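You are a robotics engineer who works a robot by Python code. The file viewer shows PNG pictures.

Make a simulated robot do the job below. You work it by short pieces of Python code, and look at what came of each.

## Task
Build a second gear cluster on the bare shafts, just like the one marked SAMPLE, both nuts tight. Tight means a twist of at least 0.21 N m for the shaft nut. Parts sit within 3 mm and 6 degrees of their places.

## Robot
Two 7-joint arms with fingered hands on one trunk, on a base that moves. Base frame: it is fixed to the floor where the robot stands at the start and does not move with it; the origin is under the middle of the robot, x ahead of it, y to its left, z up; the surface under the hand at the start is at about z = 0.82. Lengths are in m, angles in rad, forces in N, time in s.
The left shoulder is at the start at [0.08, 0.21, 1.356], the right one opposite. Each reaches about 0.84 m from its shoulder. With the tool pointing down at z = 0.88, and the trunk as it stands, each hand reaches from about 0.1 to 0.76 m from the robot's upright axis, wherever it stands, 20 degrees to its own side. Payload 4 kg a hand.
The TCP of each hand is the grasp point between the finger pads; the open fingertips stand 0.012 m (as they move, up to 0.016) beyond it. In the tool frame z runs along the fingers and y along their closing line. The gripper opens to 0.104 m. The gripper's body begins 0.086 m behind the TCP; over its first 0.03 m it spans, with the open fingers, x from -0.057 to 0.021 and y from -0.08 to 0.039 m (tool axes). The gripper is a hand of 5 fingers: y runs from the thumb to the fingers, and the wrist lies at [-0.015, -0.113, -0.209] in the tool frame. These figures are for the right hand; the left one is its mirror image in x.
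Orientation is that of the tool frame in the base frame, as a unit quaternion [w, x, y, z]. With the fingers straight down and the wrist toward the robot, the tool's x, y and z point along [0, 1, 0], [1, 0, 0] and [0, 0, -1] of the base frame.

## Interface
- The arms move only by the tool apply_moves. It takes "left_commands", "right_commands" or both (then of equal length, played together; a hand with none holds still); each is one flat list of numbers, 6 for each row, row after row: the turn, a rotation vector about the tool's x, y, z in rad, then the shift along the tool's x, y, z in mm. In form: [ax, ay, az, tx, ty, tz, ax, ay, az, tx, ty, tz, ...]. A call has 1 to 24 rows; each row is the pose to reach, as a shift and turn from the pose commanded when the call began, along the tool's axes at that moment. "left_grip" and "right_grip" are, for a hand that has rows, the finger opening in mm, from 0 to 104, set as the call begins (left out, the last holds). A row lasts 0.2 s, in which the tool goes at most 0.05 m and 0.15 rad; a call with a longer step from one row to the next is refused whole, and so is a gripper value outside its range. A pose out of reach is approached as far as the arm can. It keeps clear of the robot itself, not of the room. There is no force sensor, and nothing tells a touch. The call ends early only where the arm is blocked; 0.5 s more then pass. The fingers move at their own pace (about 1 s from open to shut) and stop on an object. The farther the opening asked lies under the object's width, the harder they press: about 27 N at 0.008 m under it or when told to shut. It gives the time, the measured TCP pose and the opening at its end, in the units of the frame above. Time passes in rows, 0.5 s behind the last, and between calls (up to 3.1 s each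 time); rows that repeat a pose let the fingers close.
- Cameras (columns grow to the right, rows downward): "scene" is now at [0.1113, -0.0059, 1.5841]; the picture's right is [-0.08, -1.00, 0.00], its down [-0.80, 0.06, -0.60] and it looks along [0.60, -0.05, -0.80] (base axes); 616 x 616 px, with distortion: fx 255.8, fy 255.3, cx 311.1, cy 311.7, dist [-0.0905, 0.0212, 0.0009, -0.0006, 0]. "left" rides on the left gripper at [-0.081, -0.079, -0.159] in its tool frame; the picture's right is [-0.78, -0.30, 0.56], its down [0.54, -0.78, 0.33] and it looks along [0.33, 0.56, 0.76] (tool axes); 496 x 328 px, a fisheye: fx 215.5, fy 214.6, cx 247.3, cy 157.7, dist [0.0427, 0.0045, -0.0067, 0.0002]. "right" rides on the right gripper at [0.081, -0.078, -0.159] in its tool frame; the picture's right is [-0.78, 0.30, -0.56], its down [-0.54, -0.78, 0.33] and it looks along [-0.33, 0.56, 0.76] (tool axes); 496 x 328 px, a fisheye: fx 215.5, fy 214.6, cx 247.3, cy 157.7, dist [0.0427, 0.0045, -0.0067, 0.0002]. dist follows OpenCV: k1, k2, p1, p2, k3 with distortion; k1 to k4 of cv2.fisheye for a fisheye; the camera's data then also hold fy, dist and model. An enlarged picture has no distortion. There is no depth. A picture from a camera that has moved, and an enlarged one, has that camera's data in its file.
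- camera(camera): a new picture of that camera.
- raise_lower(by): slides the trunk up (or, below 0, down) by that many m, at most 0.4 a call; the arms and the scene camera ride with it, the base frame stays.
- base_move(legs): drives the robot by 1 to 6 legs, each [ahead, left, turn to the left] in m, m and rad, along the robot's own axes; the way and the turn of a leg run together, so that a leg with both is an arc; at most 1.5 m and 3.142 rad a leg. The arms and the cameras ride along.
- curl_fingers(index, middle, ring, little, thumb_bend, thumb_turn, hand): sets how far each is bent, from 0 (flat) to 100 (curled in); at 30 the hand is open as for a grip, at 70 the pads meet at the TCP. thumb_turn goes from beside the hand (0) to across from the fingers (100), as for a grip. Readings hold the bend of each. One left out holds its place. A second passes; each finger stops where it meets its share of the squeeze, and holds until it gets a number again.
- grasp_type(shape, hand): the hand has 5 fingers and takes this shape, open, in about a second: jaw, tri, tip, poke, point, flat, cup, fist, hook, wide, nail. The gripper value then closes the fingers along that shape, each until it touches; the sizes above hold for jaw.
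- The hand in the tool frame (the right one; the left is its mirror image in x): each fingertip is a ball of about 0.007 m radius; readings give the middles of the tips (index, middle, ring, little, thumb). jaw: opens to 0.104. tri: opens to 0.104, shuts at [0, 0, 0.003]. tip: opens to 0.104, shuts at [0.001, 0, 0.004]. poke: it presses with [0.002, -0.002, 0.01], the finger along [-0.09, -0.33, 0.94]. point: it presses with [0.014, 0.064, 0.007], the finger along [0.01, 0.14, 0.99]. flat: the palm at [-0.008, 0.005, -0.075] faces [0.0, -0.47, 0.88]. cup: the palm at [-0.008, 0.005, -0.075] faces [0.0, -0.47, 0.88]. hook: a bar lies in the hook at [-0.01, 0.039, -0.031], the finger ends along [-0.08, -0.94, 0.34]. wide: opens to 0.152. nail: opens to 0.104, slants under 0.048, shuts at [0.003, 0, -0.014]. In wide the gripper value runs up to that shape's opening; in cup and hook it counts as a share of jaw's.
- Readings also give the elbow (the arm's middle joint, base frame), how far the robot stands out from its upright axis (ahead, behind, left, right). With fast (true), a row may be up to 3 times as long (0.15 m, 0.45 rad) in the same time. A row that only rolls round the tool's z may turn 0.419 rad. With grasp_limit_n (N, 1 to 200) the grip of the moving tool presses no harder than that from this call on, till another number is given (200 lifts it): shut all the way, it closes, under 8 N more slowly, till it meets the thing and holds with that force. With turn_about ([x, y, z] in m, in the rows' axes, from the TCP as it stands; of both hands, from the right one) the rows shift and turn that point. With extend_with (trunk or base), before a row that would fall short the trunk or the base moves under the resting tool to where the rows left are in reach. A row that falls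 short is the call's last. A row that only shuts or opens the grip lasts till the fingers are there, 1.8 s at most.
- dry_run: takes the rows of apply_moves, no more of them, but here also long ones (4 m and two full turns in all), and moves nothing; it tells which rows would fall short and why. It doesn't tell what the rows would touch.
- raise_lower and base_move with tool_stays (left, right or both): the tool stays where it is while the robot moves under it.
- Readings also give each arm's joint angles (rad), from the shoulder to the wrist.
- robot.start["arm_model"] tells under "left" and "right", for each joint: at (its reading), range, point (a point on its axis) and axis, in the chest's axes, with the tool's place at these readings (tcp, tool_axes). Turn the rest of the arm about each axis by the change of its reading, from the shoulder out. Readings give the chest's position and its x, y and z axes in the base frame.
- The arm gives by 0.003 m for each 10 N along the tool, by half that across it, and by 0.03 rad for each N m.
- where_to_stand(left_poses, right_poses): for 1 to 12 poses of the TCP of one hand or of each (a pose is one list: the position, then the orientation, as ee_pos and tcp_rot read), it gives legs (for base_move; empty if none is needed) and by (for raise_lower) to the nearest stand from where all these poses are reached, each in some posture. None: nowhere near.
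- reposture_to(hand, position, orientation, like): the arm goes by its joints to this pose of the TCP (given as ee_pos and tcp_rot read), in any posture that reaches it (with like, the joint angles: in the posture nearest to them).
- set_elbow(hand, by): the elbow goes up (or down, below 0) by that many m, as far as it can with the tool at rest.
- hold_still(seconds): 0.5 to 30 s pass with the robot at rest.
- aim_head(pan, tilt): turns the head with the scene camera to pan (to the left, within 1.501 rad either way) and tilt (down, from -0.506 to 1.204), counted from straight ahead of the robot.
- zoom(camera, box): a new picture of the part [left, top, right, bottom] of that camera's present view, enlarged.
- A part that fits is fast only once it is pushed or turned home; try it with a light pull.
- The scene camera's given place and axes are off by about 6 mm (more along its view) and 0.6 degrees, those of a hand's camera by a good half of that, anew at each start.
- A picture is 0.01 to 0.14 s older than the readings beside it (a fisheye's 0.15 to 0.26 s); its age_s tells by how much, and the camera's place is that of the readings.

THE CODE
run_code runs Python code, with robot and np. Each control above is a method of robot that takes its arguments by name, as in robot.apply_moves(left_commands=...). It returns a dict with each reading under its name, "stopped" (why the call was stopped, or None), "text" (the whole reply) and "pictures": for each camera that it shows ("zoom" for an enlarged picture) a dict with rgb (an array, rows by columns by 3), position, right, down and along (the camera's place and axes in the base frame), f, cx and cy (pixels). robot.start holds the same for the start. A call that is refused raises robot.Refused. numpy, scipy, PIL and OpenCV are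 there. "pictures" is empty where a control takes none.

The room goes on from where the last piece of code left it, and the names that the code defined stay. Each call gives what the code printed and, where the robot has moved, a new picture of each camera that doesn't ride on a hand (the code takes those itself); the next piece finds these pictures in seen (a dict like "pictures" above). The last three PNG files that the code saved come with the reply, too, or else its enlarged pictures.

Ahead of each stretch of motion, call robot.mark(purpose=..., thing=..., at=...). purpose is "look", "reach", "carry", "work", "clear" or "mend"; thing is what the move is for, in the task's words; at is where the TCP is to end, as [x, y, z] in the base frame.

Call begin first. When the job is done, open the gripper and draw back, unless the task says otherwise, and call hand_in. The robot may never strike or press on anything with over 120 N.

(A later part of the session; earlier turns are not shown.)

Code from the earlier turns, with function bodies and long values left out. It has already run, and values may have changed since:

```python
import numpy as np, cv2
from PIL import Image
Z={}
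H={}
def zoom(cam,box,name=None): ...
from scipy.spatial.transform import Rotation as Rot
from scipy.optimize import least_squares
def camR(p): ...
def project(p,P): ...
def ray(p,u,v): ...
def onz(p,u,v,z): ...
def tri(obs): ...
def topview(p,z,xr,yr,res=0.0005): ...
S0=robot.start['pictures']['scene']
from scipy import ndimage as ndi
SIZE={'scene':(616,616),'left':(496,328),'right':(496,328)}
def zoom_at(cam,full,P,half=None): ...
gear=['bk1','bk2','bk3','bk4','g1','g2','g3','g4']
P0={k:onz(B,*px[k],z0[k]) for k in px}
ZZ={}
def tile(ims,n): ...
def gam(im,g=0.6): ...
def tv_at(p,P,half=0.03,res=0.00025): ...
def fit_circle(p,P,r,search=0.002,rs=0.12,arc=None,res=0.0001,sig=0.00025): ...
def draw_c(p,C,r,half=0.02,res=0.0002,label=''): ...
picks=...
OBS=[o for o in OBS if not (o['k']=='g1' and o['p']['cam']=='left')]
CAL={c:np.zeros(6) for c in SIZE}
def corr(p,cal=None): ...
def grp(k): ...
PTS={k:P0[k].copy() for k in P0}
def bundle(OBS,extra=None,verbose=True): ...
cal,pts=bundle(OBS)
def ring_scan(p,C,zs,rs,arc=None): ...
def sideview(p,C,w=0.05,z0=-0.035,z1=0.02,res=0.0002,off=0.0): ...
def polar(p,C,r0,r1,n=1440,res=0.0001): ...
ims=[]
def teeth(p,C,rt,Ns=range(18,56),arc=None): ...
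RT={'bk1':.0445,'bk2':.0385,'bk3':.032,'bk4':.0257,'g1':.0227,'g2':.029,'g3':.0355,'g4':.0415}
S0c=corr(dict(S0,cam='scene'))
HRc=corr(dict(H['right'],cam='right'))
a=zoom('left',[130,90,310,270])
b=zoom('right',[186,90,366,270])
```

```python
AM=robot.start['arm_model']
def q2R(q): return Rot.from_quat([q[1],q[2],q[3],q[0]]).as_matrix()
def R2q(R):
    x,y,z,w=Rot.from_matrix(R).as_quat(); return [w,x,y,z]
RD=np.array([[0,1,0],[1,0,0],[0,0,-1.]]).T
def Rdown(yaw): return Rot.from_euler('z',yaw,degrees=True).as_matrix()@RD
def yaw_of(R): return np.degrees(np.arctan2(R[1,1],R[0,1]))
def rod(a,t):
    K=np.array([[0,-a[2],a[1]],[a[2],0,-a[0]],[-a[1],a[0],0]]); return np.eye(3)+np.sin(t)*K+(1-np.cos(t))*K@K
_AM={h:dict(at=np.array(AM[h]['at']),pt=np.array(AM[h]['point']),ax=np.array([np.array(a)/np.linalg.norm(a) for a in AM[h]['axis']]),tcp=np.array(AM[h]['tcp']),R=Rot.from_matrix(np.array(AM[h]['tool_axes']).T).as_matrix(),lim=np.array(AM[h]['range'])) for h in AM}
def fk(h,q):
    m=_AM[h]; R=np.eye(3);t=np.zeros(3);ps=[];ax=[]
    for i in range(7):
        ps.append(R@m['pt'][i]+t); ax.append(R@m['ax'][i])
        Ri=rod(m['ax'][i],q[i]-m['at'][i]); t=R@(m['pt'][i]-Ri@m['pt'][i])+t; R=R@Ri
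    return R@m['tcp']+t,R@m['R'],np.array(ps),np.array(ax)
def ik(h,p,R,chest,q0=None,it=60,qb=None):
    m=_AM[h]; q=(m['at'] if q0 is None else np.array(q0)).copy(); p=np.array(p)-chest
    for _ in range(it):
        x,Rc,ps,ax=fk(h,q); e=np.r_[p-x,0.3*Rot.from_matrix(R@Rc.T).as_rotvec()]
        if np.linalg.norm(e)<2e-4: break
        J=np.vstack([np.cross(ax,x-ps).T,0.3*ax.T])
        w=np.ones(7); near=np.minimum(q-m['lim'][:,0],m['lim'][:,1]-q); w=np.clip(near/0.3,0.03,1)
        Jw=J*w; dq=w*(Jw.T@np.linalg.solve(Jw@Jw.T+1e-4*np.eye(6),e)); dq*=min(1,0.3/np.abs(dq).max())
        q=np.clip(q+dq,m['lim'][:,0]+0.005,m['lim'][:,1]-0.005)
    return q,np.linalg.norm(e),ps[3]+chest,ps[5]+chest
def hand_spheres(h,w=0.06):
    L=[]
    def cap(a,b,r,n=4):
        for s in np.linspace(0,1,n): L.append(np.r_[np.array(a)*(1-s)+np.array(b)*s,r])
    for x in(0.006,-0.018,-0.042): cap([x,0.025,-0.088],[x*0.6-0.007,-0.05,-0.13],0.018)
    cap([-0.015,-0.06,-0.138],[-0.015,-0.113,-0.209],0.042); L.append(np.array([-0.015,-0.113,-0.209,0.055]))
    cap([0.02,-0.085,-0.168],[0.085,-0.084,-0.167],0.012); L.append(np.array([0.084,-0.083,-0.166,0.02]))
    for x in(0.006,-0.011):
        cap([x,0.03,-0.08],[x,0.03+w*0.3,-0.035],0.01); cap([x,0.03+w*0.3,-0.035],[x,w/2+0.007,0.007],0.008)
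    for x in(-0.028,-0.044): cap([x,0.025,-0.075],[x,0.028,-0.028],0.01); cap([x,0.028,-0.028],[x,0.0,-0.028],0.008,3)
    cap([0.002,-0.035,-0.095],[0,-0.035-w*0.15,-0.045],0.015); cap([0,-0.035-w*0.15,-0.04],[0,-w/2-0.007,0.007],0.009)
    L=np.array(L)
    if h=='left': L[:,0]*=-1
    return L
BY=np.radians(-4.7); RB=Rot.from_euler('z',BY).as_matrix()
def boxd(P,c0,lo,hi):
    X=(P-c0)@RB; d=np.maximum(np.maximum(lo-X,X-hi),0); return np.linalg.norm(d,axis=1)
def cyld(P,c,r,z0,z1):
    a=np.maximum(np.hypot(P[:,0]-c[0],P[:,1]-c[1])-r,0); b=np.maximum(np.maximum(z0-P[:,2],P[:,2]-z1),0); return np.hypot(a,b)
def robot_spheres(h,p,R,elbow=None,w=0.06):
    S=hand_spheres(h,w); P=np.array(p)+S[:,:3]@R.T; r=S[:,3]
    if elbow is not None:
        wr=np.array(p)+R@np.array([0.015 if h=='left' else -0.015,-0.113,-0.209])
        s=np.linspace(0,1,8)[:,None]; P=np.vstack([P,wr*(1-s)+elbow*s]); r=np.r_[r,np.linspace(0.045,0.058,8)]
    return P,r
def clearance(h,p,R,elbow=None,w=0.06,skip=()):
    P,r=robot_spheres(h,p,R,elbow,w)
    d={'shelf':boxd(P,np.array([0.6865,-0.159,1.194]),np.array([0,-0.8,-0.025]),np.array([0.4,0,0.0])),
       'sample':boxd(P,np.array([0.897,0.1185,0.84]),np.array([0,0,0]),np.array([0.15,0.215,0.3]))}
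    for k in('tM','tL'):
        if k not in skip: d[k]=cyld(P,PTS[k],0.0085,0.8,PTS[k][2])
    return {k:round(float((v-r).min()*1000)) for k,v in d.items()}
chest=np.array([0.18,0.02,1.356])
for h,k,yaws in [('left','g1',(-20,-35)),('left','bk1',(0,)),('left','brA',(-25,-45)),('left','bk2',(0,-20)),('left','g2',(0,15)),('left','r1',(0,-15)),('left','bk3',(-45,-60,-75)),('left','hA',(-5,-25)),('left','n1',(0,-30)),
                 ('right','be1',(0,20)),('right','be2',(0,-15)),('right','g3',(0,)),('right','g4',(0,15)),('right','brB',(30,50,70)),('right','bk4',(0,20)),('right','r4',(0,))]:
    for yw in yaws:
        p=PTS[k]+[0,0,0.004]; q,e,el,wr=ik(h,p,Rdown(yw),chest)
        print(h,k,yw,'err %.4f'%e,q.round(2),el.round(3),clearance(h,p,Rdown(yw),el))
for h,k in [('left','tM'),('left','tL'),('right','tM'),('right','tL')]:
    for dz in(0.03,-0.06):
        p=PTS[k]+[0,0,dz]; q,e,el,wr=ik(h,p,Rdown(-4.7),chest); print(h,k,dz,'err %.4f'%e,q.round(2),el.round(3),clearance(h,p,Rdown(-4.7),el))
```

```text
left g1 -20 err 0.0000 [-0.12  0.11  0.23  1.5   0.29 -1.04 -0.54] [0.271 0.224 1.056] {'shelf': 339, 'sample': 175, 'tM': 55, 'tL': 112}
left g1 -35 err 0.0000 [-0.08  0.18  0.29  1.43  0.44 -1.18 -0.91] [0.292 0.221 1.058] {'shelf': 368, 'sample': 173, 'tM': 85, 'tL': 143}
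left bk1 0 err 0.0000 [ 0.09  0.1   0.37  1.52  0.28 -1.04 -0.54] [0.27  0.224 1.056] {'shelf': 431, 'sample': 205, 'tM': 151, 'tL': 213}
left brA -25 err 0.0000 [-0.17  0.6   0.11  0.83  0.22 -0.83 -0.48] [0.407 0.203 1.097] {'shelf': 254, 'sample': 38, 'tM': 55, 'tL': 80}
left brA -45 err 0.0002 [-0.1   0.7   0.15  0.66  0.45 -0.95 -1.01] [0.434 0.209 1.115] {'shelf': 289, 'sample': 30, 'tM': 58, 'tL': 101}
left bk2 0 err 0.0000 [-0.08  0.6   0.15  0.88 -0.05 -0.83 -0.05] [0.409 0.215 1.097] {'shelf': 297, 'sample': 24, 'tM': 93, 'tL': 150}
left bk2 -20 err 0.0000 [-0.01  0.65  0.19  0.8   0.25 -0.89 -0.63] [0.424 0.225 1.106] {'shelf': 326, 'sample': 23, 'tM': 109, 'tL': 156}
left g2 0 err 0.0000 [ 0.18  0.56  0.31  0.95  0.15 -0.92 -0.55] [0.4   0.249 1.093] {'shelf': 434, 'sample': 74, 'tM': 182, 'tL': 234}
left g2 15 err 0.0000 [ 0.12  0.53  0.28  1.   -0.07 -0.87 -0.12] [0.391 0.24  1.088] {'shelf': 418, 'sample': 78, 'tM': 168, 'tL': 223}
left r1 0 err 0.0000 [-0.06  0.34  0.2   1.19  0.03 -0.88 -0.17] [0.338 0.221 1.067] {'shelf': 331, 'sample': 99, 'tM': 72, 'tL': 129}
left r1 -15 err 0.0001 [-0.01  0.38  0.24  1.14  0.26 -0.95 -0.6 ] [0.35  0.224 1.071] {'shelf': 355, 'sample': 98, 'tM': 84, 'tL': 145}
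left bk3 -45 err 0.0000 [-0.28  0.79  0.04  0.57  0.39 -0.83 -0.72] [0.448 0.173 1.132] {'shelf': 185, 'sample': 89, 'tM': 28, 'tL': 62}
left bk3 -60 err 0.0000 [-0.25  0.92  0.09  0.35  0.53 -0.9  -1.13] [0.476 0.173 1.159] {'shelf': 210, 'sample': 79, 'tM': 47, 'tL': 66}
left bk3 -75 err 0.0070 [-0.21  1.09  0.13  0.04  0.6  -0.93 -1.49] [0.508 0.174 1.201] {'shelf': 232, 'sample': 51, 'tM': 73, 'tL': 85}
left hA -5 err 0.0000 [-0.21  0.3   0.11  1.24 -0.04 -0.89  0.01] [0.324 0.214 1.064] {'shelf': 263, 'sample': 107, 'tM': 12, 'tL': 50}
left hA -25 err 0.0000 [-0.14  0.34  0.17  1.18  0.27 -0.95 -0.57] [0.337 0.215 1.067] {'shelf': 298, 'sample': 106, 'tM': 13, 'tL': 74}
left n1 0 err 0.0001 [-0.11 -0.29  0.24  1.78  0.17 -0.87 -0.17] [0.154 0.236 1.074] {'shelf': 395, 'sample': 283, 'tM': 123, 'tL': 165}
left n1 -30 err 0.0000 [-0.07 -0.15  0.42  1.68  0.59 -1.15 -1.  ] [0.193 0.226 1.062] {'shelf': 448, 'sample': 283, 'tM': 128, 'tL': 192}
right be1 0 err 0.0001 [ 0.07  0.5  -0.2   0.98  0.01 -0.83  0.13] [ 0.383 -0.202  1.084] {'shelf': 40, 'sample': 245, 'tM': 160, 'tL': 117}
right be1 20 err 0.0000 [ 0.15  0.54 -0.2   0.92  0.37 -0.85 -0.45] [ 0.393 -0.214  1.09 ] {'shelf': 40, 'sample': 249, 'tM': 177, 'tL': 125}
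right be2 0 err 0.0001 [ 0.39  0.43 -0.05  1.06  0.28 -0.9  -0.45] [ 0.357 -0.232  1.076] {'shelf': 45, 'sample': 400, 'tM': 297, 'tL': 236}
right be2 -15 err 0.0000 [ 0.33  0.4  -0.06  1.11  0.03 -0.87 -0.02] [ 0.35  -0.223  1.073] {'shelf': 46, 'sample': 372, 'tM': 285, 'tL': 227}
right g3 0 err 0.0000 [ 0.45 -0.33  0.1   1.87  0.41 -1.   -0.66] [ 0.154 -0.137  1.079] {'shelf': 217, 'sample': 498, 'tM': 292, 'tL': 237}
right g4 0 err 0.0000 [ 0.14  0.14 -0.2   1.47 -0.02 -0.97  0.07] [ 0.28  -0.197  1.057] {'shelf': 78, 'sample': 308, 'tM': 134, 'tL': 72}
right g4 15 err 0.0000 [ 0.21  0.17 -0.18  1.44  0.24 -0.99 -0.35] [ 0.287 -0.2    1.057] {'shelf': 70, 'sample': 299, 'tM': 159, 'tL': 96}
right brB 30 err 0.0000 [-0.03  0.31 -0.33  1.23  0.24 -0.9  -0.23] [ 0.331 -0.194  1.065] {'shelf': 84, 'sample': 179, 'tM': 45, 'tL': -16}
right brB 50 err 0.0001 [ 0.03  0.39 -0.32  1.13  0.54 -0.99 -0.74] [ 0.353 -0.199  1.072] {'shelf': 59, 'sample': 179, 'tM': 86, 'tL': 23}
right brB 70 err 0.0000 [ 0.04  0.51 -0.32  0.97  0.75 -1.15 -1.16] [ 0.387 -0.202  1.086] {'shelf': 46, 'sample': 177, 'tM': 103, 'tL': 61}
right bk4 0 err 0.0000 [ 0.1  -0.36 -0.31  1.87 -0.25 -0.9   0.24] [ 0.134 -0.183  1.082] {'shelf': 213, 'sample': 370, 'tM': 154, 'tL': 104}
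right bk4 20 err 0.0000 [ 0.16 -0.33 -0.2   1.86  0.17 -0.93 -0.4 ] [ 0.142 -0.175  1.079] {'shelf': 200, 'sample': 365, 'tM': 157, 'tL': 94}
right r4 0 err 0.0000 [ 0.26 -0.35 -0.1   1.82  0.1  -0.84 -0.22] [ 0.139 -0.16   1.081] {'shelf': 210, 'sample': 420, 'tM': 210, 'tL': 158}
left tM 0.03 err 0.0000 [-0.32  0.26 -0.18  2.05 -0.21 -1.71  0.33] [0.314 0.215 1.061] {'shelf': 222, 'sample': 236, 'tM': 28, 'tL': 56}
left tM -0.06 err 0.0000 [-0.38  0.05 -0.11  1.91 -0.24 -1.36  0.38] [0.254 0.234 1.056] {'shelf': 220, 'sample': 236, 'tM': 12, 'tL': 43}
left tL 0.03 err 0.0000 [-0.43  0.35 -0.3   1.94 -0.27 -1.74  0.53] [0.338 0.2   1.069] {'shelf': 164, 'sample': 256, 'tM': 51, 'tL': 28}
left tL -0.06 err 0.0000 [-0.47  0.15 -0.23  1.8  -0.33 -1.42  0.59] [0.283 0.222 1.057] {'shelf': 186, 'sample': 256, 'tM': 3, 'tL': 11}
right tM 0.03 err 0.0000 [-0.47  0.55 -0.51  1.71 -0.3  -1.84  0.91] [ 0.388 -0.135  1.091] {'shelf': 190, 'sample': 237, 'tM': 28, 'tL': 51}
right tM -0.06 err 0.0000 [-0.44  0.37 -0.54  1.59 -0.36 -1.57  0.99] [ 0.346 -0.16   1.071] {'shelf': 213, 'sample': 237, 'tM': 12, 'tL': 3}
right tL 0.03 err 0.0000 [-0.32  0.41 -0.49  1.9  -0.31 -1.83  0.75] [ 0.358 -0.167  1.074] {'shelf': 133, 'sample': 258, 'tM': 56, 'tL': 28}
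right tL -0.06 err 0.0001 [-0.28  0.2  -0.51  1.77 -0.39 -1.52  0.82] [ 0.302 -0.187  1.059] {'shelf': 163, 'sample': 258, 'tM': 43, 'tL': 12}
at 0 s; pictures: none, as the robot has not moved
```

```python
from scipy.spatial.transform import Slerp
ST=dict(robot.start); LOG=[]; TIPS=[]
def upd(r):
    global ST
    ST={**ST,**{k:v for k,v in r.items() if k!='pictures'}}
    for h in('left','right'): TIPS.append((h,ST[h+'_shape'],ST[h+'_grip_width'],np.array(ST[h+'_fingertips']),list(ST[h+'_bend'])))
    if r.get('stopped'): print('STOPPED',r['stopped'])
    return r
def meas(h): return np.array(ST[h+'_ee_pos']),q2R(ST[h+'_tcp_rot'])
CMD={h:meas(h) for h in('left','right')}
def show(hs=('left','right')):
    for h in hs:
        p,R=meas(h); print(h,p,'yaw %.2f'%yaw_of(R),'z',R[:,2],'w',ST[h+'_grip_width'],'m-c',((p-CMD[h][0])*1000).round(1),np.degrees(Rot.from_matrix(R@CMD[h][1].T).as_rotvec()).round(2),'q',np.round(ST[h+'_joint angles'],2),'el',ST[h+'_elbow'])
    print('t',ST['t'],'chest',ST['chest position'])
def plan_path(start,wps,acc=0.45):
    """wps: (p,R,vmax of the leg,blend radius); gives poses at 0.2 s steps along a rounded path"""
    P=[np.array(start[0])]+[np.array(w[0],float) for w in wps]; Rs=[start[1]]+[w[1] for w in wps]
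    n=len(wps); ang=[Rot.from_matrix(Rs[i].T@Rs[i+1]).magnitude() for i in range(n)]
    L=[max(np.linalg.norm(P[i+1]-P[i]),ang[i]*0.2,1e-6) for i in range(n)]
    sl=Slerp(np.arange(n+1),Rot.from_matrix(np.array(Rs)))
    lin=lambda u:P[min(int(u),n-1)]+(P[min(int(u),n-1)+1]-P[min(int(u),n-1)])*(u-min(int(u),n-1))
    U=np.linspace(0,n,200*n+1); X=np.array([lin(u) for u in U]); RR=sl(U)
    for i in range(1,n):
        b=wps[i-1][3] if len(wps[i-1])>3 else 0
        if b<=0: continue
        u0=i-min(b/L[i-1],0.5);u1=i+min(b/L[i],0.5); a=lin(u0);c=lin(u1)
        for j in np.where((U>u0)&(U<u1))[0]:
            s=0.5*(U[j]-u0)/(i-u0) if U[j]<i else 0.5+0.5*(U[j]-i)/(u1-i)
            X[j]=(1-s)**2*a+2*s*(1-s)*P[i]+s*s*c
    dl=np.linalg.norm(np.diff(X,axis=0),axis=1); da=(RR[:-1].inv()*RR[1:]).magnitude()
    ds=np.maximum(np.maximum(dl,da*0.33),1e-9)
    vm=np.array([wps[min(int(u),n-1)][2] for u in U]); v=np.minimum(vm,0.235); v[0]=v[-1]=0.02
    for j in range(len(ds)): v[j+1]=min(v[j+1],np.sqrt(v[j]**2+2*acc*ds[j]))
    for j in range(len(ds)-1,-1,-1): v[j]=min(v[j],np.sqrt(v[j+1]**2+2*acc*ds[j]))
    T=np.r_[0,np.cumsum(ds/((v[:-1]+v[1:])/2))]; m=max(1,int(np.ceil(T[-1]/0.2)))
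    u=np.interp(np.linspace(0,T[-1],m+1)[1:],T,U)
    return [(np.array([np.interp(x,U,X[:,i]) for i in range(3)]),sl(min(x,n)).as_matrix()) for x in u]
def rows_of(ref,path):
    p0,R0=ref
    return [float(x) for p,R in path for x in np.r_[Rot.from_matrix(R0.T@R).as_rotvec(),1000*R0.T@(p-p0)]]
def play(paths,grips=None,limit=None,refs=None,**kw):
    """paths: {hand: poses}, read against the measured pose (or refs)"""
    n=max(len(v) for v in paths.values()); paths={h:v+[v[-1]]*(n-len(v)) for h,v in paths.items()}
    ref={h:(refs or {}).get(h) or meas(h) for h in paths}
    cuts=[(0,n)] if n<=24 else [(a,min(a+24,n)) for a in range(0,n,24)]
    for a,b in cuts:
        args=dict(kw)
        for h,v in paths.items():
            args[h+'_commands']=rows_of(ref[h],v[a:b])
            if grips and h in grips and a==0: args[h+'_grip']=float(grips[h])
        if limit and a==0: args['grasp_limit_n']=limit
        r=upd(robot.apply_moves(**args))
        for h,v in paths.items():
            w=np.array(args[h+'_commands'][-6:]); p,R=CMD[h]
            CMD[h]=(p+R@w[3:]/1000,R@Rot.from_rotvec(w[:3]).as_matrix()); ref[h]=v[b-1]
        if r.get('stopped'): print(r['text']); break
    return r
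def go(wps,grips=None,limit=None,**kw):
    return play({h:plan_path(meas(h),w) for h,w in wps.items()},grips,limit,**kw)
def check(h,path,w=0.06,skip=(),chest=None):
    chest=np.array(ST['chest position']) if chest is None else chest
    q=ST[h+'_joint angles']; out={};emax=0
    for p,R in path:
        q,e,el,wr=ik(h,p,R,chest,q); emax=max(emax,e)
        for k,v in clearance(h,p,R,el,w,skip).items(): out[k]=min(out.get(k,999),v)
    return out,round(emax,4),q.round(2)
robot.mark(purpose='reach',thing='bearing and small gear',at=[0.665,-0.215,0.98])
upd(robot.grasp_type(shape='tri',hand='right')); upd(robot.grasp_type(shape='tri',hand='left'))
for h in('left','right'): print(h,ST[h+'_fingertips'],ST[h+'_bend'],ST[h+'_grip_width'])
wp={'right':[([0.475,-0.235,0.98],Rdown(0),0.22)],'left':[([0.46,0.225,0.98],Rdown(-20),0.22)]}
for h in wp: print(h,check(h,plan_path(meas(h),wp[h])), clearance(h,np.array(wp[h][0][0])+[0.19,0.02,0],wp[h][0][1]))
r=go(wp,{'right':54,'left':62})
print(r['text']); show(); print(r['pictures'].keys())
```

```text
left [[-0.0084, 0.0584, 0.0036], [0.0085, 0.059, 0.0044], [0.025, -0.0078, -0.0494], [0.0358, -0.009, -0.056], [-0.0002, -0.0594, 0.0026]] [31.0, 30.0, 92.0, 92.0, 30.0, 97.0] 0.1021
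right [[0.0088, 0.0581, 0.0024], [-0.0093, 0.0596, 0.0034], [-0.0248, -0.0066, -0.0545], [-0.0369, -0.008, -0.062], [-0.0005, -0.0607, 0.0022]] [31.0, 30.0, 95.0, 96.0, 30.0, 97.0] 0.1021
right ({'shelf': 109, 'sample': 447, 'tM': 279, 'tL': 219}, np.float64(0.0), array([ 0.28,  0.11, -0.15,  1.85,  0.09, -1.32, -0.12])) {'shelf': 49, 'sample': 366, 'tM': 212, 'tL': 159}
left ({'shelf': 400, 'sample': 384, 'tM': 138, 'tL': 188}, np.float64(0.0001), array([ 0.03,  0.12,  0.23,  1.84,  0.33, -1.42, -0.57])) {'shelf': 362, 'sample': 197, 'tM': 139, 'tL': 185}
t: 4.5
left_ee_pos: [0.4584, 0.2241, 0.9795]
left_tcp_rot: [0.001, 0.818, 0.575, 0.0]
left_grip_width: 0.0617
left_shape: tri
left_bend: [46.0, 47.0, 95.0, 96.0, 46.0, 100.0]
left_fingertips: [[-0.0088, 0.0381, 0.0038], [0.0091, 0.0378, 0.0039], [0.0255, -0.0069, -0.0551], [0.0356, -0.008, -0.0621], [0.0006, -0.0384, 0.003]]
left_joint angles: [0.22, 0.112, 0.023, 1.854, 0.346, -1.412, -0.546]
left_elbow: [0.0941, 0.2123, 1.0557]
right_ee_pos: [0.4734, -0.2358, 0.9795]
right_tcp_rot: [-0.002, 0.708, 0.706, 0.0]
right_grip_width: 0.053
right_shape: tri
right_bend: [49.0, 50.0, 95.0, 96.0, 50.0, 100.0]
right_fingertips: [[0.0085, 0.034, 0.004], [-0.0085, 0.0338, 0.0035], [-0.025, -0.0079, -0.0551], [-0.0368, -0.008, -0.0619], [0.0, -0.0354, 0.0029]]
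right_joint angles: [0.284, 0.106, -0.147, 1.859, 0.099, -1.325, -0.124]
right_elbow: [0.0886, -0.2148, 1.0572]
left joints allow a turn about the tool's z of: [3.316, -1.92]
right joints allow a turn about the tool's z of: [3.491, -3.491]
trunk travel left (down, up): [-0.731, 0.109]
robot x, y, heading: [0.0033, -0.0011, -0.004]
stands out: [0.541, 0.27, 0.327, 0.299]
chest position: [0.0022, -0.0004, 1.3573]
chest axes: [[1.0, 0.0, -0.0017], [0.0, 1.0, 0.0], [0.0017, 0.0, 1.0]]
head pan, tilt: [-0.077, 0.927]
left [0.4584 0.2241 0.9795] yaw -19.79 z [ 0.0012 -0.0016 -1.    ] w 0.0617 m-c [-1.4 -0.8 -0.1] [-0.09 -0.07  0.21] q [ 0.22  0.11  0.02  1.85  0.35 -1.41 -0.55] el [0.0941, 0.2123, 1.0557]
right [ 0.4734 -0.2358  0.9795] yaw -0.16 z [-0.0028  0.0028 -1.    ] w 0.053 m-c [-1.7 -0.4 -0.1] [ 0.24  0.24 -0.16] q [ 0.28  0.11 -0.15  1.86  0.1  -1.32 -0.12] el [0.0886, -0.2148, 1.0572]
t 4.5 chest [0.0022, -0.0004, 1.3573]
dict_keys([])
at 4 s; pictures: scene
```

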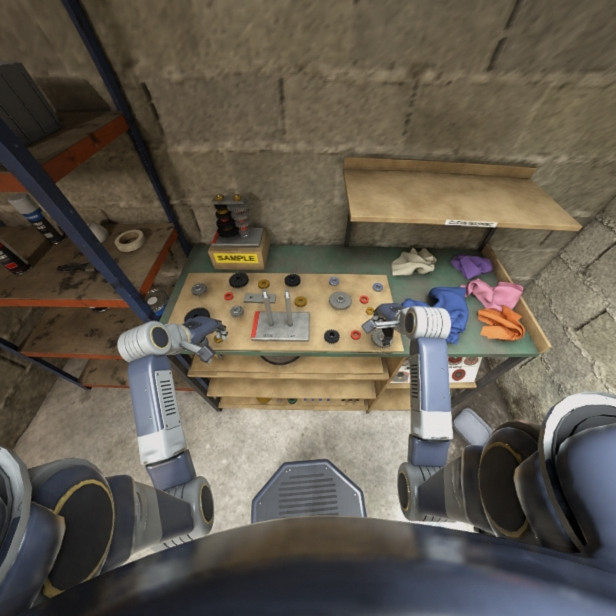

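```python
def rad_of(k):
    if k[:2]=='be': return 0.0153
    return {'n':0.0059,'h':0.0061,'t':0.0047}.get(k[0],0.0088)
for o in OBS: o['view']=(o['p']['cam'],0.0)
def full(cam):
    p=robot.camera(camera=cam)['pictures'][cam]; p['cam']=cam; return p
def occluded(cam_pos,P,margin=0.004):
    d=P-cam_pos; L=np.linalg.norm(d); d/=L
    for h in('left','right'):
        p,R=meas(h); C,r=robot_spheres(h,p,R,np.array(ST[h+'_elbow']),ST[h+'_grip_width'])
        far=np.linalg.norm(C-cam_pos,axis=1)>r+0.025
        t=(C-cam_pos)@d; dist=np.linalg.norm(C-cam_pos-t[:,None]*d,axis=1)
        if np.any(far&(t>0)&(t<L)&(dist<r*0.85+margin)): return True
    return False
ONTABLE=set(PTS)
def survey(cams,keys=None,search=0.0024,maxd=0.9,name='a.png',add=True):
    ims=[];new=[]
    for c in cams:
        F=full(c); Fc=corr(F)
        for k in (keys or sorted(ONTABLE)):
            P=PTS[k]; v=P-Fc['position']; L=np.linalg.norm(v)
            if L>maxd or v@Fc['along']/L<np.cos(np.radians(52)) or -v[2]/L<0.4 or occluded(Fc['position'],P): continue
            u,w=project(Fc,P)[0]; W,Hh=SIZE[c]
            if not(12<u<W-12 and 12<w<Hh-12): continue
            p=zoom_at(c,Fc,P); pc=corr(p); r=rad_of(k)
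            C,rr,s=fit_circle(pc,P,r,search=search,rs=0 if k[0]=='t' else 0.04)
            new.append(dict(k=k,p={a:b for a,b in p.items() if a!='rgb'},uv=project(pc,C)[0],r=rr,z=C[2],view=(c,ST['t']),s=max(0.12,L*0.45)*(1.5 if k[0]=='t' else 1),d=(C-P)[:2]*1000))
            ims.append(draw_c(pc,C,rr,0.018,0.00024,'%d %s %s %.1f'%(len(new)-1,k,c[0],rr*1000)))
            ZZ[k,c]=p
    if ims: Image.fromarray(tile(ims,9)).save(name)
    print([(i,o['k'],o['p']['cam'][0],o['d'].round(1).tolist()) for i,o in enumerate(new)])
    return new
new=survey(['left','right','scene'],search=0.004)
Image.fromarray(np.vstack([full('left')['rgb'],full('right')['rgb']])).resize((992,1312),Image.LANCZOS).save('b.png')
```

```text
[(0, 'bk2', 'l', [2.6, -1.1]), (1, 'bk3', 'l', [-4.0, -2.4]), (2, 'bk4', 'l', [-3.1, 1.1]), (3, 'brA', 'l', [-0.7, 1.6]), (4, 'brB', 'l', [-2.5, -1.4]), (5, 'g1', 'l', [-3.2, -4.2]), (6, 'hA', 'l', [1.3, -0.3]), (7, 'hB', 'l', [1.0, 0.9]), (8, 'n1', 'l', [2.5, -0.4]), (9, 'be1', 'r', [-7.8, -0.9]), (10, 'be2', 'r', [-5.1, 1.6]), (11, 'bk4', 'r', [-4.4, -3.4]), (12, 'brB', 'r', [3.1, -2.7]), (13, 'g3', 'r', [-4.1, 0.6]), (14, 'g4', 'r', [-2.6, 0.5]), (15, 'n2', 'r', [1.8, 3.9]), (16, 'r2', 'r', [0.0, 1.4]), (17, 'r4', 'r', [-4.2, -1.6]), (18, 'bk4', 's', [-0.1, 0.1]), (19, 'r4', 's', [0.1, -0.0]), (20, 'tL', 's', [-3.7, 1.0]), (21, 'tM', 's', [0.6, 0.1])]
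at 4 s; pictures: a.png, b.png
```

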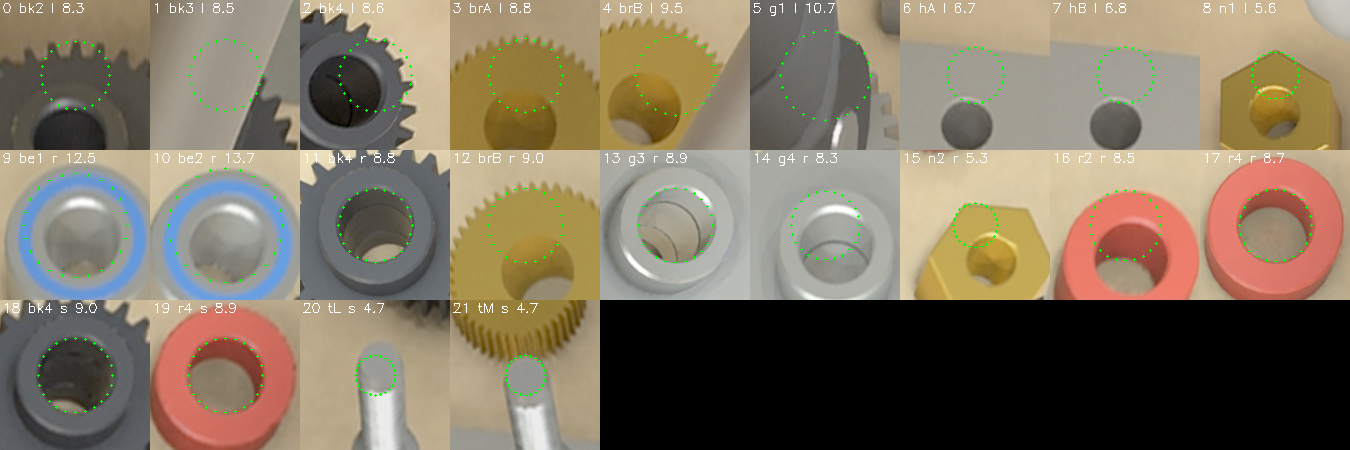

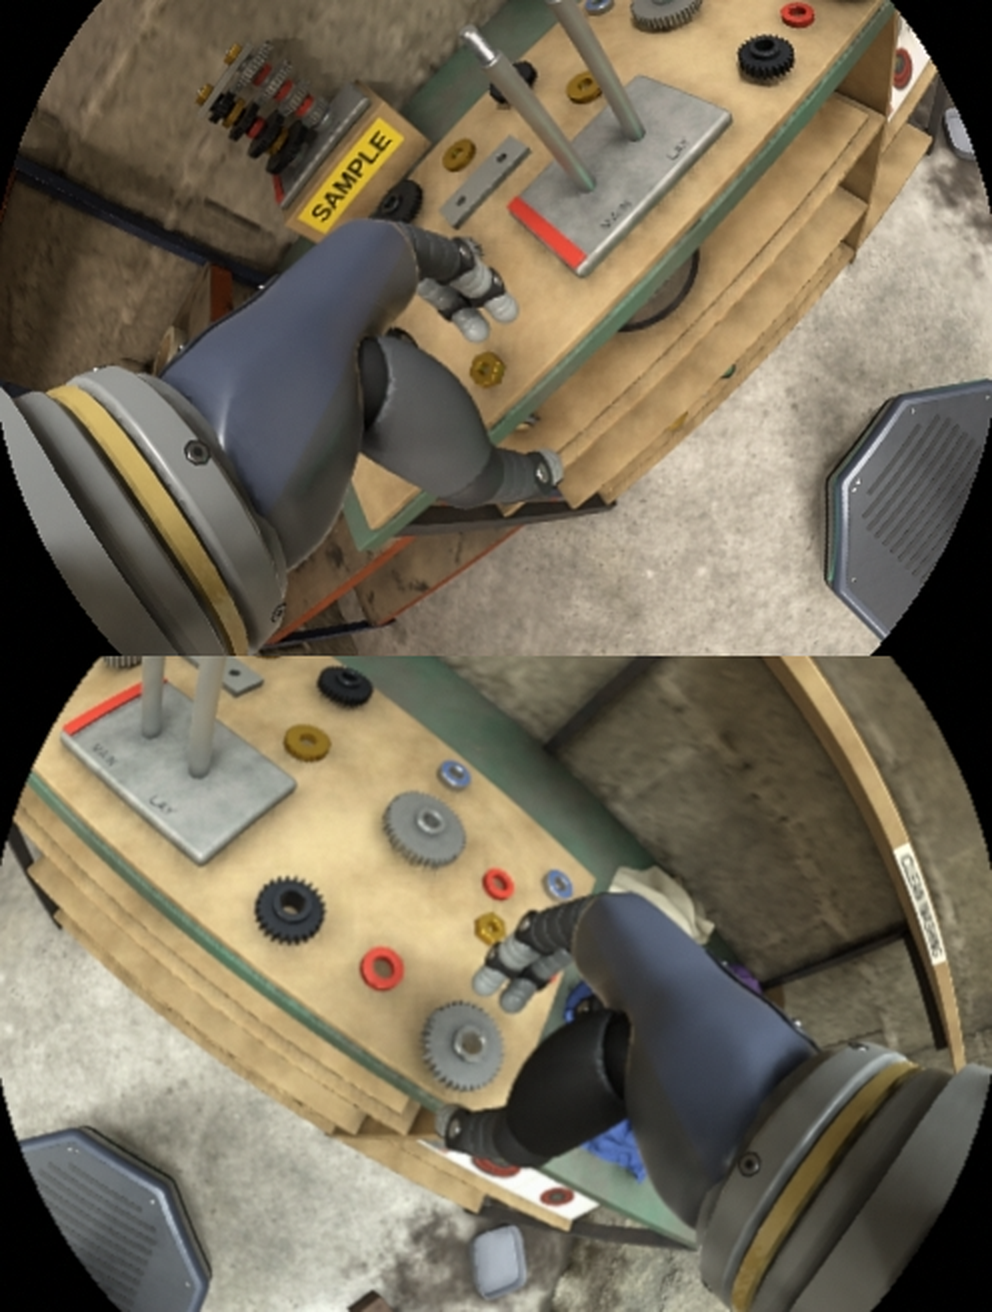

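```python
def repick(o,u,v,res=0.00024,n=75):
    k=o['k'];c=o['p']['cam']; pc=corr(ZZ[k,c]); C=onz(pc,*o['uv'],o['z'])+np.array([n-v,n-u,0])*res
    C,rr,s=fit_circle(pc,C,rad_of(k),search=0.0012,rs=0 if k[0]=='t' else 0.05); o['uv']=project(pc,C)[0];o['r']=rr
    return draw_c(pc,C,rr,0.018,0.00024,'%s %s %.1f'%(k,c[0],rr*1000))
fix={2:(46,90),3:(70,127),4:(44,110),6:(66,124),7:(66,126),8:(75,110),9:(82,87),10:(75,93),12:(87,119),14:(84,98),15:(91,106),16:(81,112)}
ims=[repick(new[i],*uv) for i,uv in fix.items()]
Image.fromarray(tile(ims,6)).save('a.png')
OBS+= [new[i] for i in list(fix)+[11,13,17,18,19]]
def bundle(OBS,verbose=True,vs=(0.0003,0.0015)):
    ks=sorted({o['k'] for o in OBS}); gs=sorted({grp(k) for k in ks}); cams=list(SIZE); views=sorted({o['view'] for o in OBS})
    ki=np.array([ks.index(o['k']) for o in OBS]); gi=np.array([gs.index(grp(k)) for k in ks]); ci=np.array([cams.index(o['p']['cam']) for o in OBS]); vi=np.array([views.index(o['view']) for o in OBS])
    Rn=np.array([Rot.from_matrix(camR(o['p'])).as_matrix() for o in OBS]); Pn=np.array([o['p']['position'] for o in OBS])
    dc=np.array([[(o['uv'][0]-o['p']['cx'])/o['p']['f'],(o['uv'][1]-o['p']['cy'])/o['p']['f'],1] for o in OBS]); dc/=np.linalg.norm(dc,axis=1)[:,None]
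    sg=np.array([o.get('s',0.3) for o in OBS]); nk=len(ks); ng=len(gs)
    x0=np.r_[np.concatenate([CAL[c] for c in cams]),np.concatenate([PTS[k][:2] for k in ks]),[np.mean([PTS[k][2] for k in ks if grp(k)==g]) for g in gs],np.zeros(6*len(views))]
    def un(x): return x[:18].reshape(3,6),np.c_[x[18:18+2*nk].reshape(-1,2),x[18+2*nk:18+2*nk+ng][gi]],x[18+2*nk+ng:].reshape(-1,6)
    def err(x):
        cal,pts,vw=un(x); d=cal[ci]+vw[vi]
        dw=np.einsum('nij,nj->ni',Rn,Rot.from_rotvec(d[:,3:]).apply(dc)); pos=Pn+np.einsum('nij,nj->ni',Rn,d[:,:3])
        return np.cross(dw,pts[ki]-pos)*1000
    pri=np.array([[.003,.003,.006,.006,.006,.006]]+[[.0018,.0018,.0035,.0035,.0035,.0035]]*2)
    def f(x):
        cal,pts,vw=un(x); e=err(x)/sg[:,None]; n=np.linalg.norm(e,axis=1)[:,None]; e=e*np.sqrt(np.log1p(n**2/6)*6/np.maximum(n**2,1e-12))
        return np.r_[e.ravel(),(cal/pri).ravel(),(vw/np.repeat(vs,3)).ravel()]
    def f0(x):
        cal,pts,vw=un(x); return np.r_[(err(x)/sg[:,None]/3).ravel(),(cal/pri).ravel(),(vw/np.repeat(vs,3)).ravel()]
    s=least_squares(f0,x0,x_scale=0.001); s=least_squares(f,s.x,x_scale=0.001)
    cal,pts,vw=un(s.x); e=np.linalg.norm(err(s.x),axis=1); sd=np.sqrt(np.diag(np.linalg.inv(s.jac.T@s.jac)))*1000
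    CAL.update(dict(zip(cams,cal))); PTS.update(dict(zip(ks,pts)))
    global VW; VW=dict(zip(views,vw))
    if verbose:
        for c in cams: print(c,(CAL[c][:3]*1000).round(2),np.degrees(CAL[c][3:]).round(3),'sd',sd[6*cams.index(c):][:6].round(1))
        print('rms %.2f'%np.sqrt(np.mean(e**2)),[(OBS[i]['k'],OBS[i]['view'],round(float(e[i]),2)) for i in np.argsort(-e)[:6]])
        print('z',{g:(round(float(s.x[18+2*nk+i]),4),round(float(sd[18+2*nk+i]),1)) for i,g in enumerate(gs)})
        for v in views[-8:] if verbose==1 else views: print(v,(VW[v][:3]*1000).round(2),np.degrees(VW[v][3:]).round(2))
        print('tM',PTS['tM'],'tL',PTS['tL'],np.linalg.norm(PTS['tM']-PTS['tL']),np.linalg.norm(PTS['hA']-PTS['hB']))
bundle(OBS)
```

```text
scene [ 3.86  1.15 -2.42] [ 0.053  0.323 -0.179] sd [1.5 1.5 2.1 1.8 2.1 2.3]
left [-1.34  3.57  4.9 ] [-0.35  -0.251 -0.091] sd [1.2 1.2 2.  1.9 1.7 2. ]
right [3.22 0.17 1.07] [-0.237  0.372  0.126] sd [1.3 1.2 2.  1.9 1.7 2. ]
rms 0.20 [('tM', ('right', 0.0), 1.41), ('r4', ('right', 0.0), 0.33), ('tM', ('scene', 0.0), 0.33), ('bk4', ('right', 0.0), 0.28), ('r2', ('scene', 0.0), 0.27), ('r2', ('left', 0.0), 0.25)]
z {'be': (0.8438, 2.4), 'br': (0.8416, 2.3), 'gear': (0.859, 2.2), 'h': (0.8415, 2.3), 'n': (0.8437, 2.3), 'r': (0.8414, 2.3), 't': (1.0285, 2.1)}
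('left', 0.0) [0.06 0.03 0.11] [-0.05  0.01  0.03]
('left', 4.5) [-0.1   0.07 -0.07] [-0.01 -0.06 -0.05]
('right', 0.0) [0.1  0.02 0.18] [-0.07  0.06  0.  ]
('right', 4.5) [-0.01 -0.02 -0.17] [0.02 0.01 0.02]
('scene', 0.0) [ 0.02  0.01 -0.01] [ 0.    0.   -0.01]
('scene', 4.5) [ 0.01 -0.    0.  ] [0.   0.02 0.  ]
tM [0.612  0.0849 1.0285] tL [0.6065 0.0195 1.0285] 0.06558083554251412 0.06570959688638173
at 4 s; pictures: a.png
```

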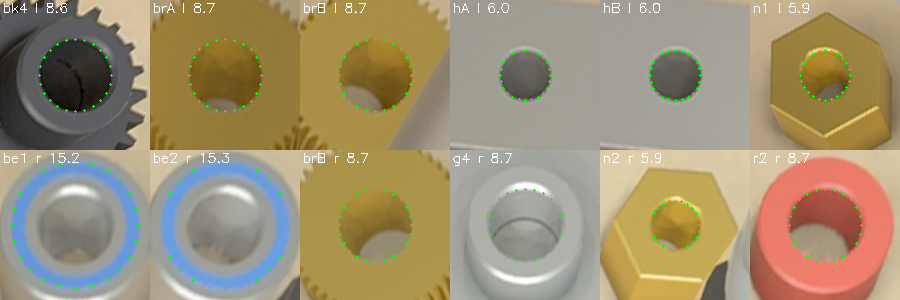

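```python
S0c=corr(dict(S0,cam='scene')); HLc=corr(dict(H['left'],cam='left')); HRc=corr(dict(H['right'],cam='right'))
print('shelf corner',tri([(S0c,351,222),(HRc,278,54)]))
print('sample box bottom',onz(corr(dict(Z['samp'],cam='scene')),495,555,0.82),onz(corr(dict(Z['samp'],cam='scene')),198,548,0.82))
print('bench front',onz(S0c,200,355,0.82),onz(S0c,400,358,0.82))
for k in PTS: print(k,PTS[k])
def tipsW(h):
    p,R=meas(h); return p+np.array(ST[h+'_fingertips'])@R.T
def lookat(p,P,half=0.02,n=300,up=None):
    """virtual pinhole view aimed at P; 2*half metres across at P's distance"""
    p=corr(p); d=np.array(P)-p['position']; L=np.linalg.norm(d); d/=L
    u=np.array([0,0,1.]) if up is None else np.array(up,float); rt=np.cross(d,u); rt/=np.linalg.norm(rt); dn=np.cross(d,rt)
    o=(np.arange(n)-(n-1)/2)*2*half/n; A,Bm=np.meshgrid(o,o); Q=P+A[...,None]*rt+Bm[...,None]*dn
    uv=project(p,Q.reshape(-1,3)).reshape(n,n,2).astype(np.float32)
    return dict(rgb=cv2.remap(p['rgb'],uv[...,0],uv[...,1],cv2.INTER_CUBIC),position=p['position'],right=rt,down=dn,along=d,f=L*n/2/half,cx=(n-1)/2,cy=(n-1)/2,corr=True,cam=p['cam'])
def tipview(cam,h,idx=(0,1,4),half=0.02,n=400):
    F=corr(full(cam)); T=tipsW(h); out=[]
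    for grp_ in ([0,1],[4]):
        P=T[grp_].mean(0); z=zoom_at(cam,F,P)
        if z is None: continue
        v=lookat(z,P,half,n); im=gam(v['rgb'],0.7)
        for i in grp_:
            uv=project(v,T[i])[0]; r=0.007*v['f']/((T[i]-v['position'])@v['along'])
            for t in np.linspace(0,6.283,30): cv2.circle(im,(int(round(uv[0]+r*np.cos(t))),int(round(uv[1]+r*np.sin(t)))),1,(0,255,0),-1)
        cv2.putText(im,cam+' '+h,(2,14),0,0.6,(255,255,255),1); out.append(im)
    return out
ims=tipview('left','left')+tipview('right','right')+tipview('scene','left')+tipview('scene','right')
Image.fromarray(tile(ims,4)).save('a.png')
```

```text
shelf corner (array([ 0.6961, -0.1644,  1.1887]), [np.float64(0.68), np.float64(0.68)])
sample box bottom [0.9178 0.1223 0.82  ] [0.9406 0.3404 0.82  ]
bench front [0.5245 0.3275 0.82  ] [ 0.4646 -0.34    0.82  ]
bk2 [0.8385 0.2198 0.859 ]
brA [0.8174 0.1207 0.8416]
bk3 [0.8212 0.0048 0.859 ]
be1 [ 0.8105 -0.1613  0.8438]
be2 [ 0.7675 -0.3313  0.8438]
g2 [0.8004 0.3729 0.859 ]
r1 [0.763  0.2536 0.8414]
brB [ 0.7163 -0.0219  0.8416]
g4 [ 0.7036 -0.1698  0.859 ]
r2 [ 0.7095 -0.2637  0.8414]
n2 [ 0.6535 -0.2739  0.8437]
r3 [ 0.6528 -0.3428  0.8414]
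g1 [0.68   0.2119 0.859 ]
bk1 [0.6609 0.3535 0.859 ]
n1 [0.5735 0.267  0.8437]
bk4 [ 0.5502 -0.1185  0.859 ]
r4 [ 0.5553 -0.2025  0.8414]
g3 [ 0.5305 -0.2879  0.859 ]
hA [0.7477 0.1649 0.8415]
hB [0.7406 0.0995 0.8415]
tM [0.612  0.0849 1.0285]
tL [0.6065 0.0195 1.0285]
at 4 s; pictures: a.png
```

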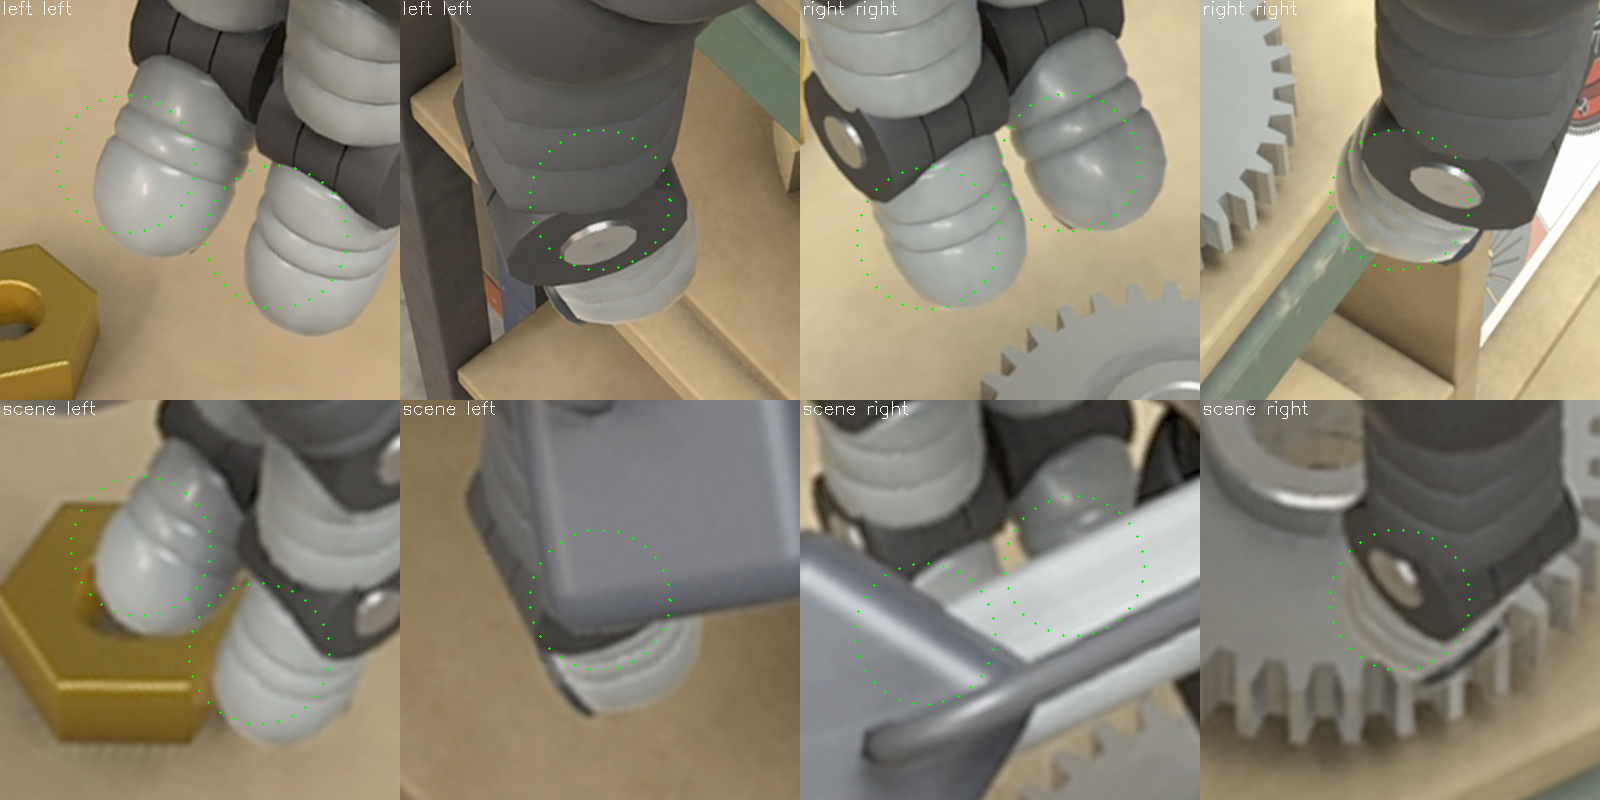

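```python
def tip_obs(cam,h,picks,half=0.02,n=400,s=0.8):
    F=corr(full(cam)); T=tipsW(h); out=[]
    for g in ([0,1],[4]):
        P=T[g].mean(0); z=zoom_at(cam,F,P); v=lookat(z,P,half,n)
        for i in g:
            if i in picks:
                Q=v['position']+ray(v,*picks[i])*0.2
                out.append(dict(k=None,P=T[i].copy(),p={a:b for a,b in z.items() if a!='rgb'},uv=project(corr(z),Q)[0],view=(cam,ST['t']),s=s*(1.6 if i==4 else 1)))
    return out
OBS+=tip_obs('left','left',{1:(161,190),0:(312,268),4:(231,256)})+tip_obs('right','right',{0:(158,240),1:(299,164),4:(204,196)})+tip_obs('scene','left',{1:(163,168),0:(281,278),4:(232,246)})+tip_obs('scene','right',{4:(211,208)})
def bundle(OBS,verbose=True,vs=(0.0003,0.0012)):
    ks=sorted({o['k'] for o in OBS if o['k']}); gs=sorted({grp(k) for k in ks}); cams=list(SIZE); views=sorted({o['view'] for o in OBS})
    fx=np.array([o['k'] is None for o in OBS]); Pf=np.array([o.get('P',np.zeros(3)) for o in OBS])
    ki=np.array([ks.index(o['k']) if o['k'] else 0 for o in OBS]); gi=np.array([gs.index(grp(k)) for k in ks]); ci=np.array([cams.index(o['p']['cam']) for o in OBS]); vi=np.array([views.index(o['view']) for o in OBS])
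    Rn=np.array([Rot.from_matrix(camR(o['p'])).as_matrix() for o in OBS]); Pn=np.array([o['p']['position'] for o in OBS])
    dc=np.array([[(o['uv'][0]-o['p']['cx'])/o['p']['f'],(o['uv'][1]-o['p']['cy'])/o['p']['f'],1] for o in OBS]); dc/=np.linalg.norm(dc,axis=1)[:,None]
    sg=np.array([o.get('s',0.3) for o in OBS]); nk=len(ks); ng=len(gs)
    ep=np.array([1.0 if o['view'][1]>EPOCH else 0.0 for o in OBS])
    x0=np.r_[np.concatenate([CAL[c] for c in cams]),np.concatenate([PTS[k][:2] for k in ks]),[np.mean([PTS[k][2] for k in ks if grp(k)==g]) for g in gs],np.zeros(3),np.zeros(6*len(views))]
    m=18+2*nk+ng
    def un(x): return x[:18].reshape(3,6),np.c_[x[18:18+2*nk].reshape(-1,2),x[18+2*nk:m][gi]],x[m:m+3],x[m+3:].reshape(-1,6)
    def err(x):
        cal,pts,od,vw=un(x); d=cal[ci]+vw[vi]
        dw=np.einsum('nij,nj->ni',Rn,Rot.from_rotvec(d[:,3:]).apply(dc)); pos=Pn+np.einsum('nij,nj->ni',Rn,d[:,:3])
        X=pts[ki]; X=X+(1-ep)[:,None]*np.c_[od[0]-od[2]*X[:,1],od[1]+od[2]*(X[:,0]-0.6),0*X[:,0]]
        return np.cross(dw,np.where(fx[:,None],Pf,X)-pos)*1000
    pri=np.array([[.003,.003,.006,.006,.006,.006]]+[[.0018,.0018,.0035,.0035,.0035,.0035]]*2)
    vsg=np.array([np.repeat(vs,3)*(1 if v[0]!='scene' else 1) for v in views])
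    def f(x,rob=True):
        cal,pts,od,vw=un(x); e=err(x)/sg[:,None]; n=np.linalg.norm(e,axis=1)[:,None]
        e=e*np.sqrt(np.log1p(n**2/6)*6/np.maximum(n**2,1e-12)) if rob else e/3
        return np.r_[e.ravel(),(cal/pri).ravel(),od/ODS,(vw/vsg).ravel()]
    s=least_squares(lambda x:f(x,False),x0,x_scale=0.001); s=least_squares(f,s.x,x_scale=0.001)
    cal,pts,od,vw=un(s.x); e=np.linalg.norm(err(s.x),axis=1); sd=np.sqrt(np.diag(np.linalg.inv(s.jac.T@s.jac)))*1000
    CAL.update(dict(zip(cams,cal))); PTS.update(dict(zip(ks,pts)))
    global VW; VW=dict(zip(views,vw))
    if verbose:
        for c in cams: print(c,(CAL[c][:3]*1000).round(2),np.degrees(CAL[c][3:]).round(3),'sd',sd[6*cams.index(c):][:6].round(1))
        print('rms %.2f'%np.sqrt(np.mean(e[~fx]**2)),[(OBS[i]['k'],OBS[i]['view'],round(float(e[i]),2)) for i in np.argsort(-e*~fx)[:5]],'tips',e[fx].round(1),'odo',od*1000)
        print('z',{g:(round(float(s.x[18+2*nk+i]),4),round(float(sd[18+2*nk+i]),1)) for i,g in enumerate(gs)})
        for v in sorted(views,key=lambda v:v[1])[-9:]: print(v,(VW[v][:3]*1000).round(2),np.degrees(VW[v][3:]).round(2))
        print('tM',PTS['tM'],'tL',PTS['tL'],np.linalg.norm(PTS['tM']-PTS['tL']),np.linalg.norm(PTS['hA']-PTS['hB']))
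EPOCH=5.0; ODS=np.array([1e-5,1e-5,1e-5])
bundle(OBS)
def clearance(h,p,R,elbow=None,w=0.06,skip=()):
    P,r=robot_spheres(h,p,R,elbow,w)
    d={'shelf':boxd(P,np.array([0.693,-0.163,1.19]),np.array([0,-0.8,-0.025]),np.array([0.4,0,0.0])),
       'sample':boxd(P,np.array([0.915,0.1223,0.82]),np.array([0,0,0]),np.array([0.15,0.22,0.3]))}
    for k in('tM','tL'):
        if k not in skip: d[k]=cyld(P,PTS[k],0.0088,0.8,PTS[k][2])
    return {k:round(float((v-r).min()*1000)) for k,v in d.items()}
for h in('left','right'):
    p,R=meas(h); print(h,[clearance(h,p+np.array([0.195,0.02,0])*s,R,np.array(ST[h+'_elbow'])+np.array([0.195,0.02,0])*s) for s in(0.5,0.75,1)])
for h,k,yw in[('left','bk2',0),('left','bk3',-50),('left','brA',-30),('left','g2',5),('right','be1',5)]:
    print(k,ik(h,PTS[k]+[0,0,0.002],Rdown(yw),np.array([0.197,0.02,1.356]))[:2])
```

```text
scene [ 2.13  0.44 -4.85] [ 0.103  0.245 -0.182] sd [1.3 1.2 1.  1.7 1.8 1.4]
left [-4.62  4.7   3.38] [-0.373 -0.319 -0.108] sd [0.6 0.6 1.3 1.7 1.5 1.4]
right [ 2.43 -1.9  -1.51] [-0.179  0.372  0.149] sd [0.6 0.6 1.2 1.6 1.5 1.5]
rms 0.21 [('tM', ('right', 0.0), 1.37), ('tM', ('scene', 0.0), 0.36), ('r4', ('right', 0.0), 0.33), ('bk4', ('right', 0.0), 0.3), ('bk4', ('left', 0.0), 0.27)] tips [0.7 0.3 2.4 0.4 0.7 1.3 0.2 0.4 2.2 1.2] odo [-0. -0. -0.]
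z {'be': (0.8462, 1.7), 'br': (0.8438, 1.7), 'gear': (0.8612, 1.6), 'h': (0.8438, 1.7), 'n': (0.846, 1.7), 'r': (0.8436, 1.7), 't': (1.0309, 1.4)}
('left', 0.0) [ 0.02 -0.1   0.2 ] [-0.01 -0.01  0.02]
('right', 0.0) [0.14 0.07 0.12] [-0.05  0.04  0.01]
('scene', 0.0) [ 0.    0.01 -0.01] [ 0.   -0.   -0.01]
('left', 4.5) [-0.15  0.23 -0.17] [-0.03 -0.03 -0.03]
('right', 4.5) [-0.07 -0.12 -0.13] [ 0.03 -0.    0.01]
('scene', 4.5) [ 0.02 -0.01 -0.01] [0.   0.01 0.  ]
tM [0.6122 0.0878 1.0309] tL [0.6067 0.0224 1.0309] 0.06565114459067722 0.06580855860850447
left [{'shelf': 394, 'sample': 308, 'tM': 106, 'tL': 171}, {'shelf': 382, 'sample': 260, 'tM': 115, 'tL': 180}, {'shelf': 366, 'sample': 212, 'tM': 133, 'tL': 187}]
right [{'shelf': 114, 'sample': 443, 'tM': 257, 'tL': 205}, {'shelf': 88, 'sample': 408, 'tM': 236, 'tL': 181}, {'shelf': 50, 'sample': 377, 'tM': 222, 'tL': 167}]
bk2 (array([-0.0591,  0.6004,  0.1654,  0.8225, -0.0401, -0.7756, -0.0892]), np.float64(3.801485112013011e-05))
bk3 (array([-0.2679,  0.8371,  0.0625,  0.4355,  0.4714, -0.7987, -0.9089]), np.float64(0.00016805388807506638))
brA (array([-0.135 ,  0.6187,  0.1286,  0.7342,  0.3179, -0.802 , -0.6724]), np.float64(0.0001568911145969965))
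g2 (array([ 0.192 ,  0.5625,  0.3163,  0.8939,  0.1123, -0.8422, -0.4754]), np.float64(1.5331599046469733e-05))
be1 (array([ 0.0903,  0.5027, -0.1977,  0.9172,  0.1124, -0.7693, -0.027 ]), np.float64(3.6228735214161846e-06))
at 4 s; pictures: 134_zoom.png, 136_zoom.png, 137_zoom.png
```

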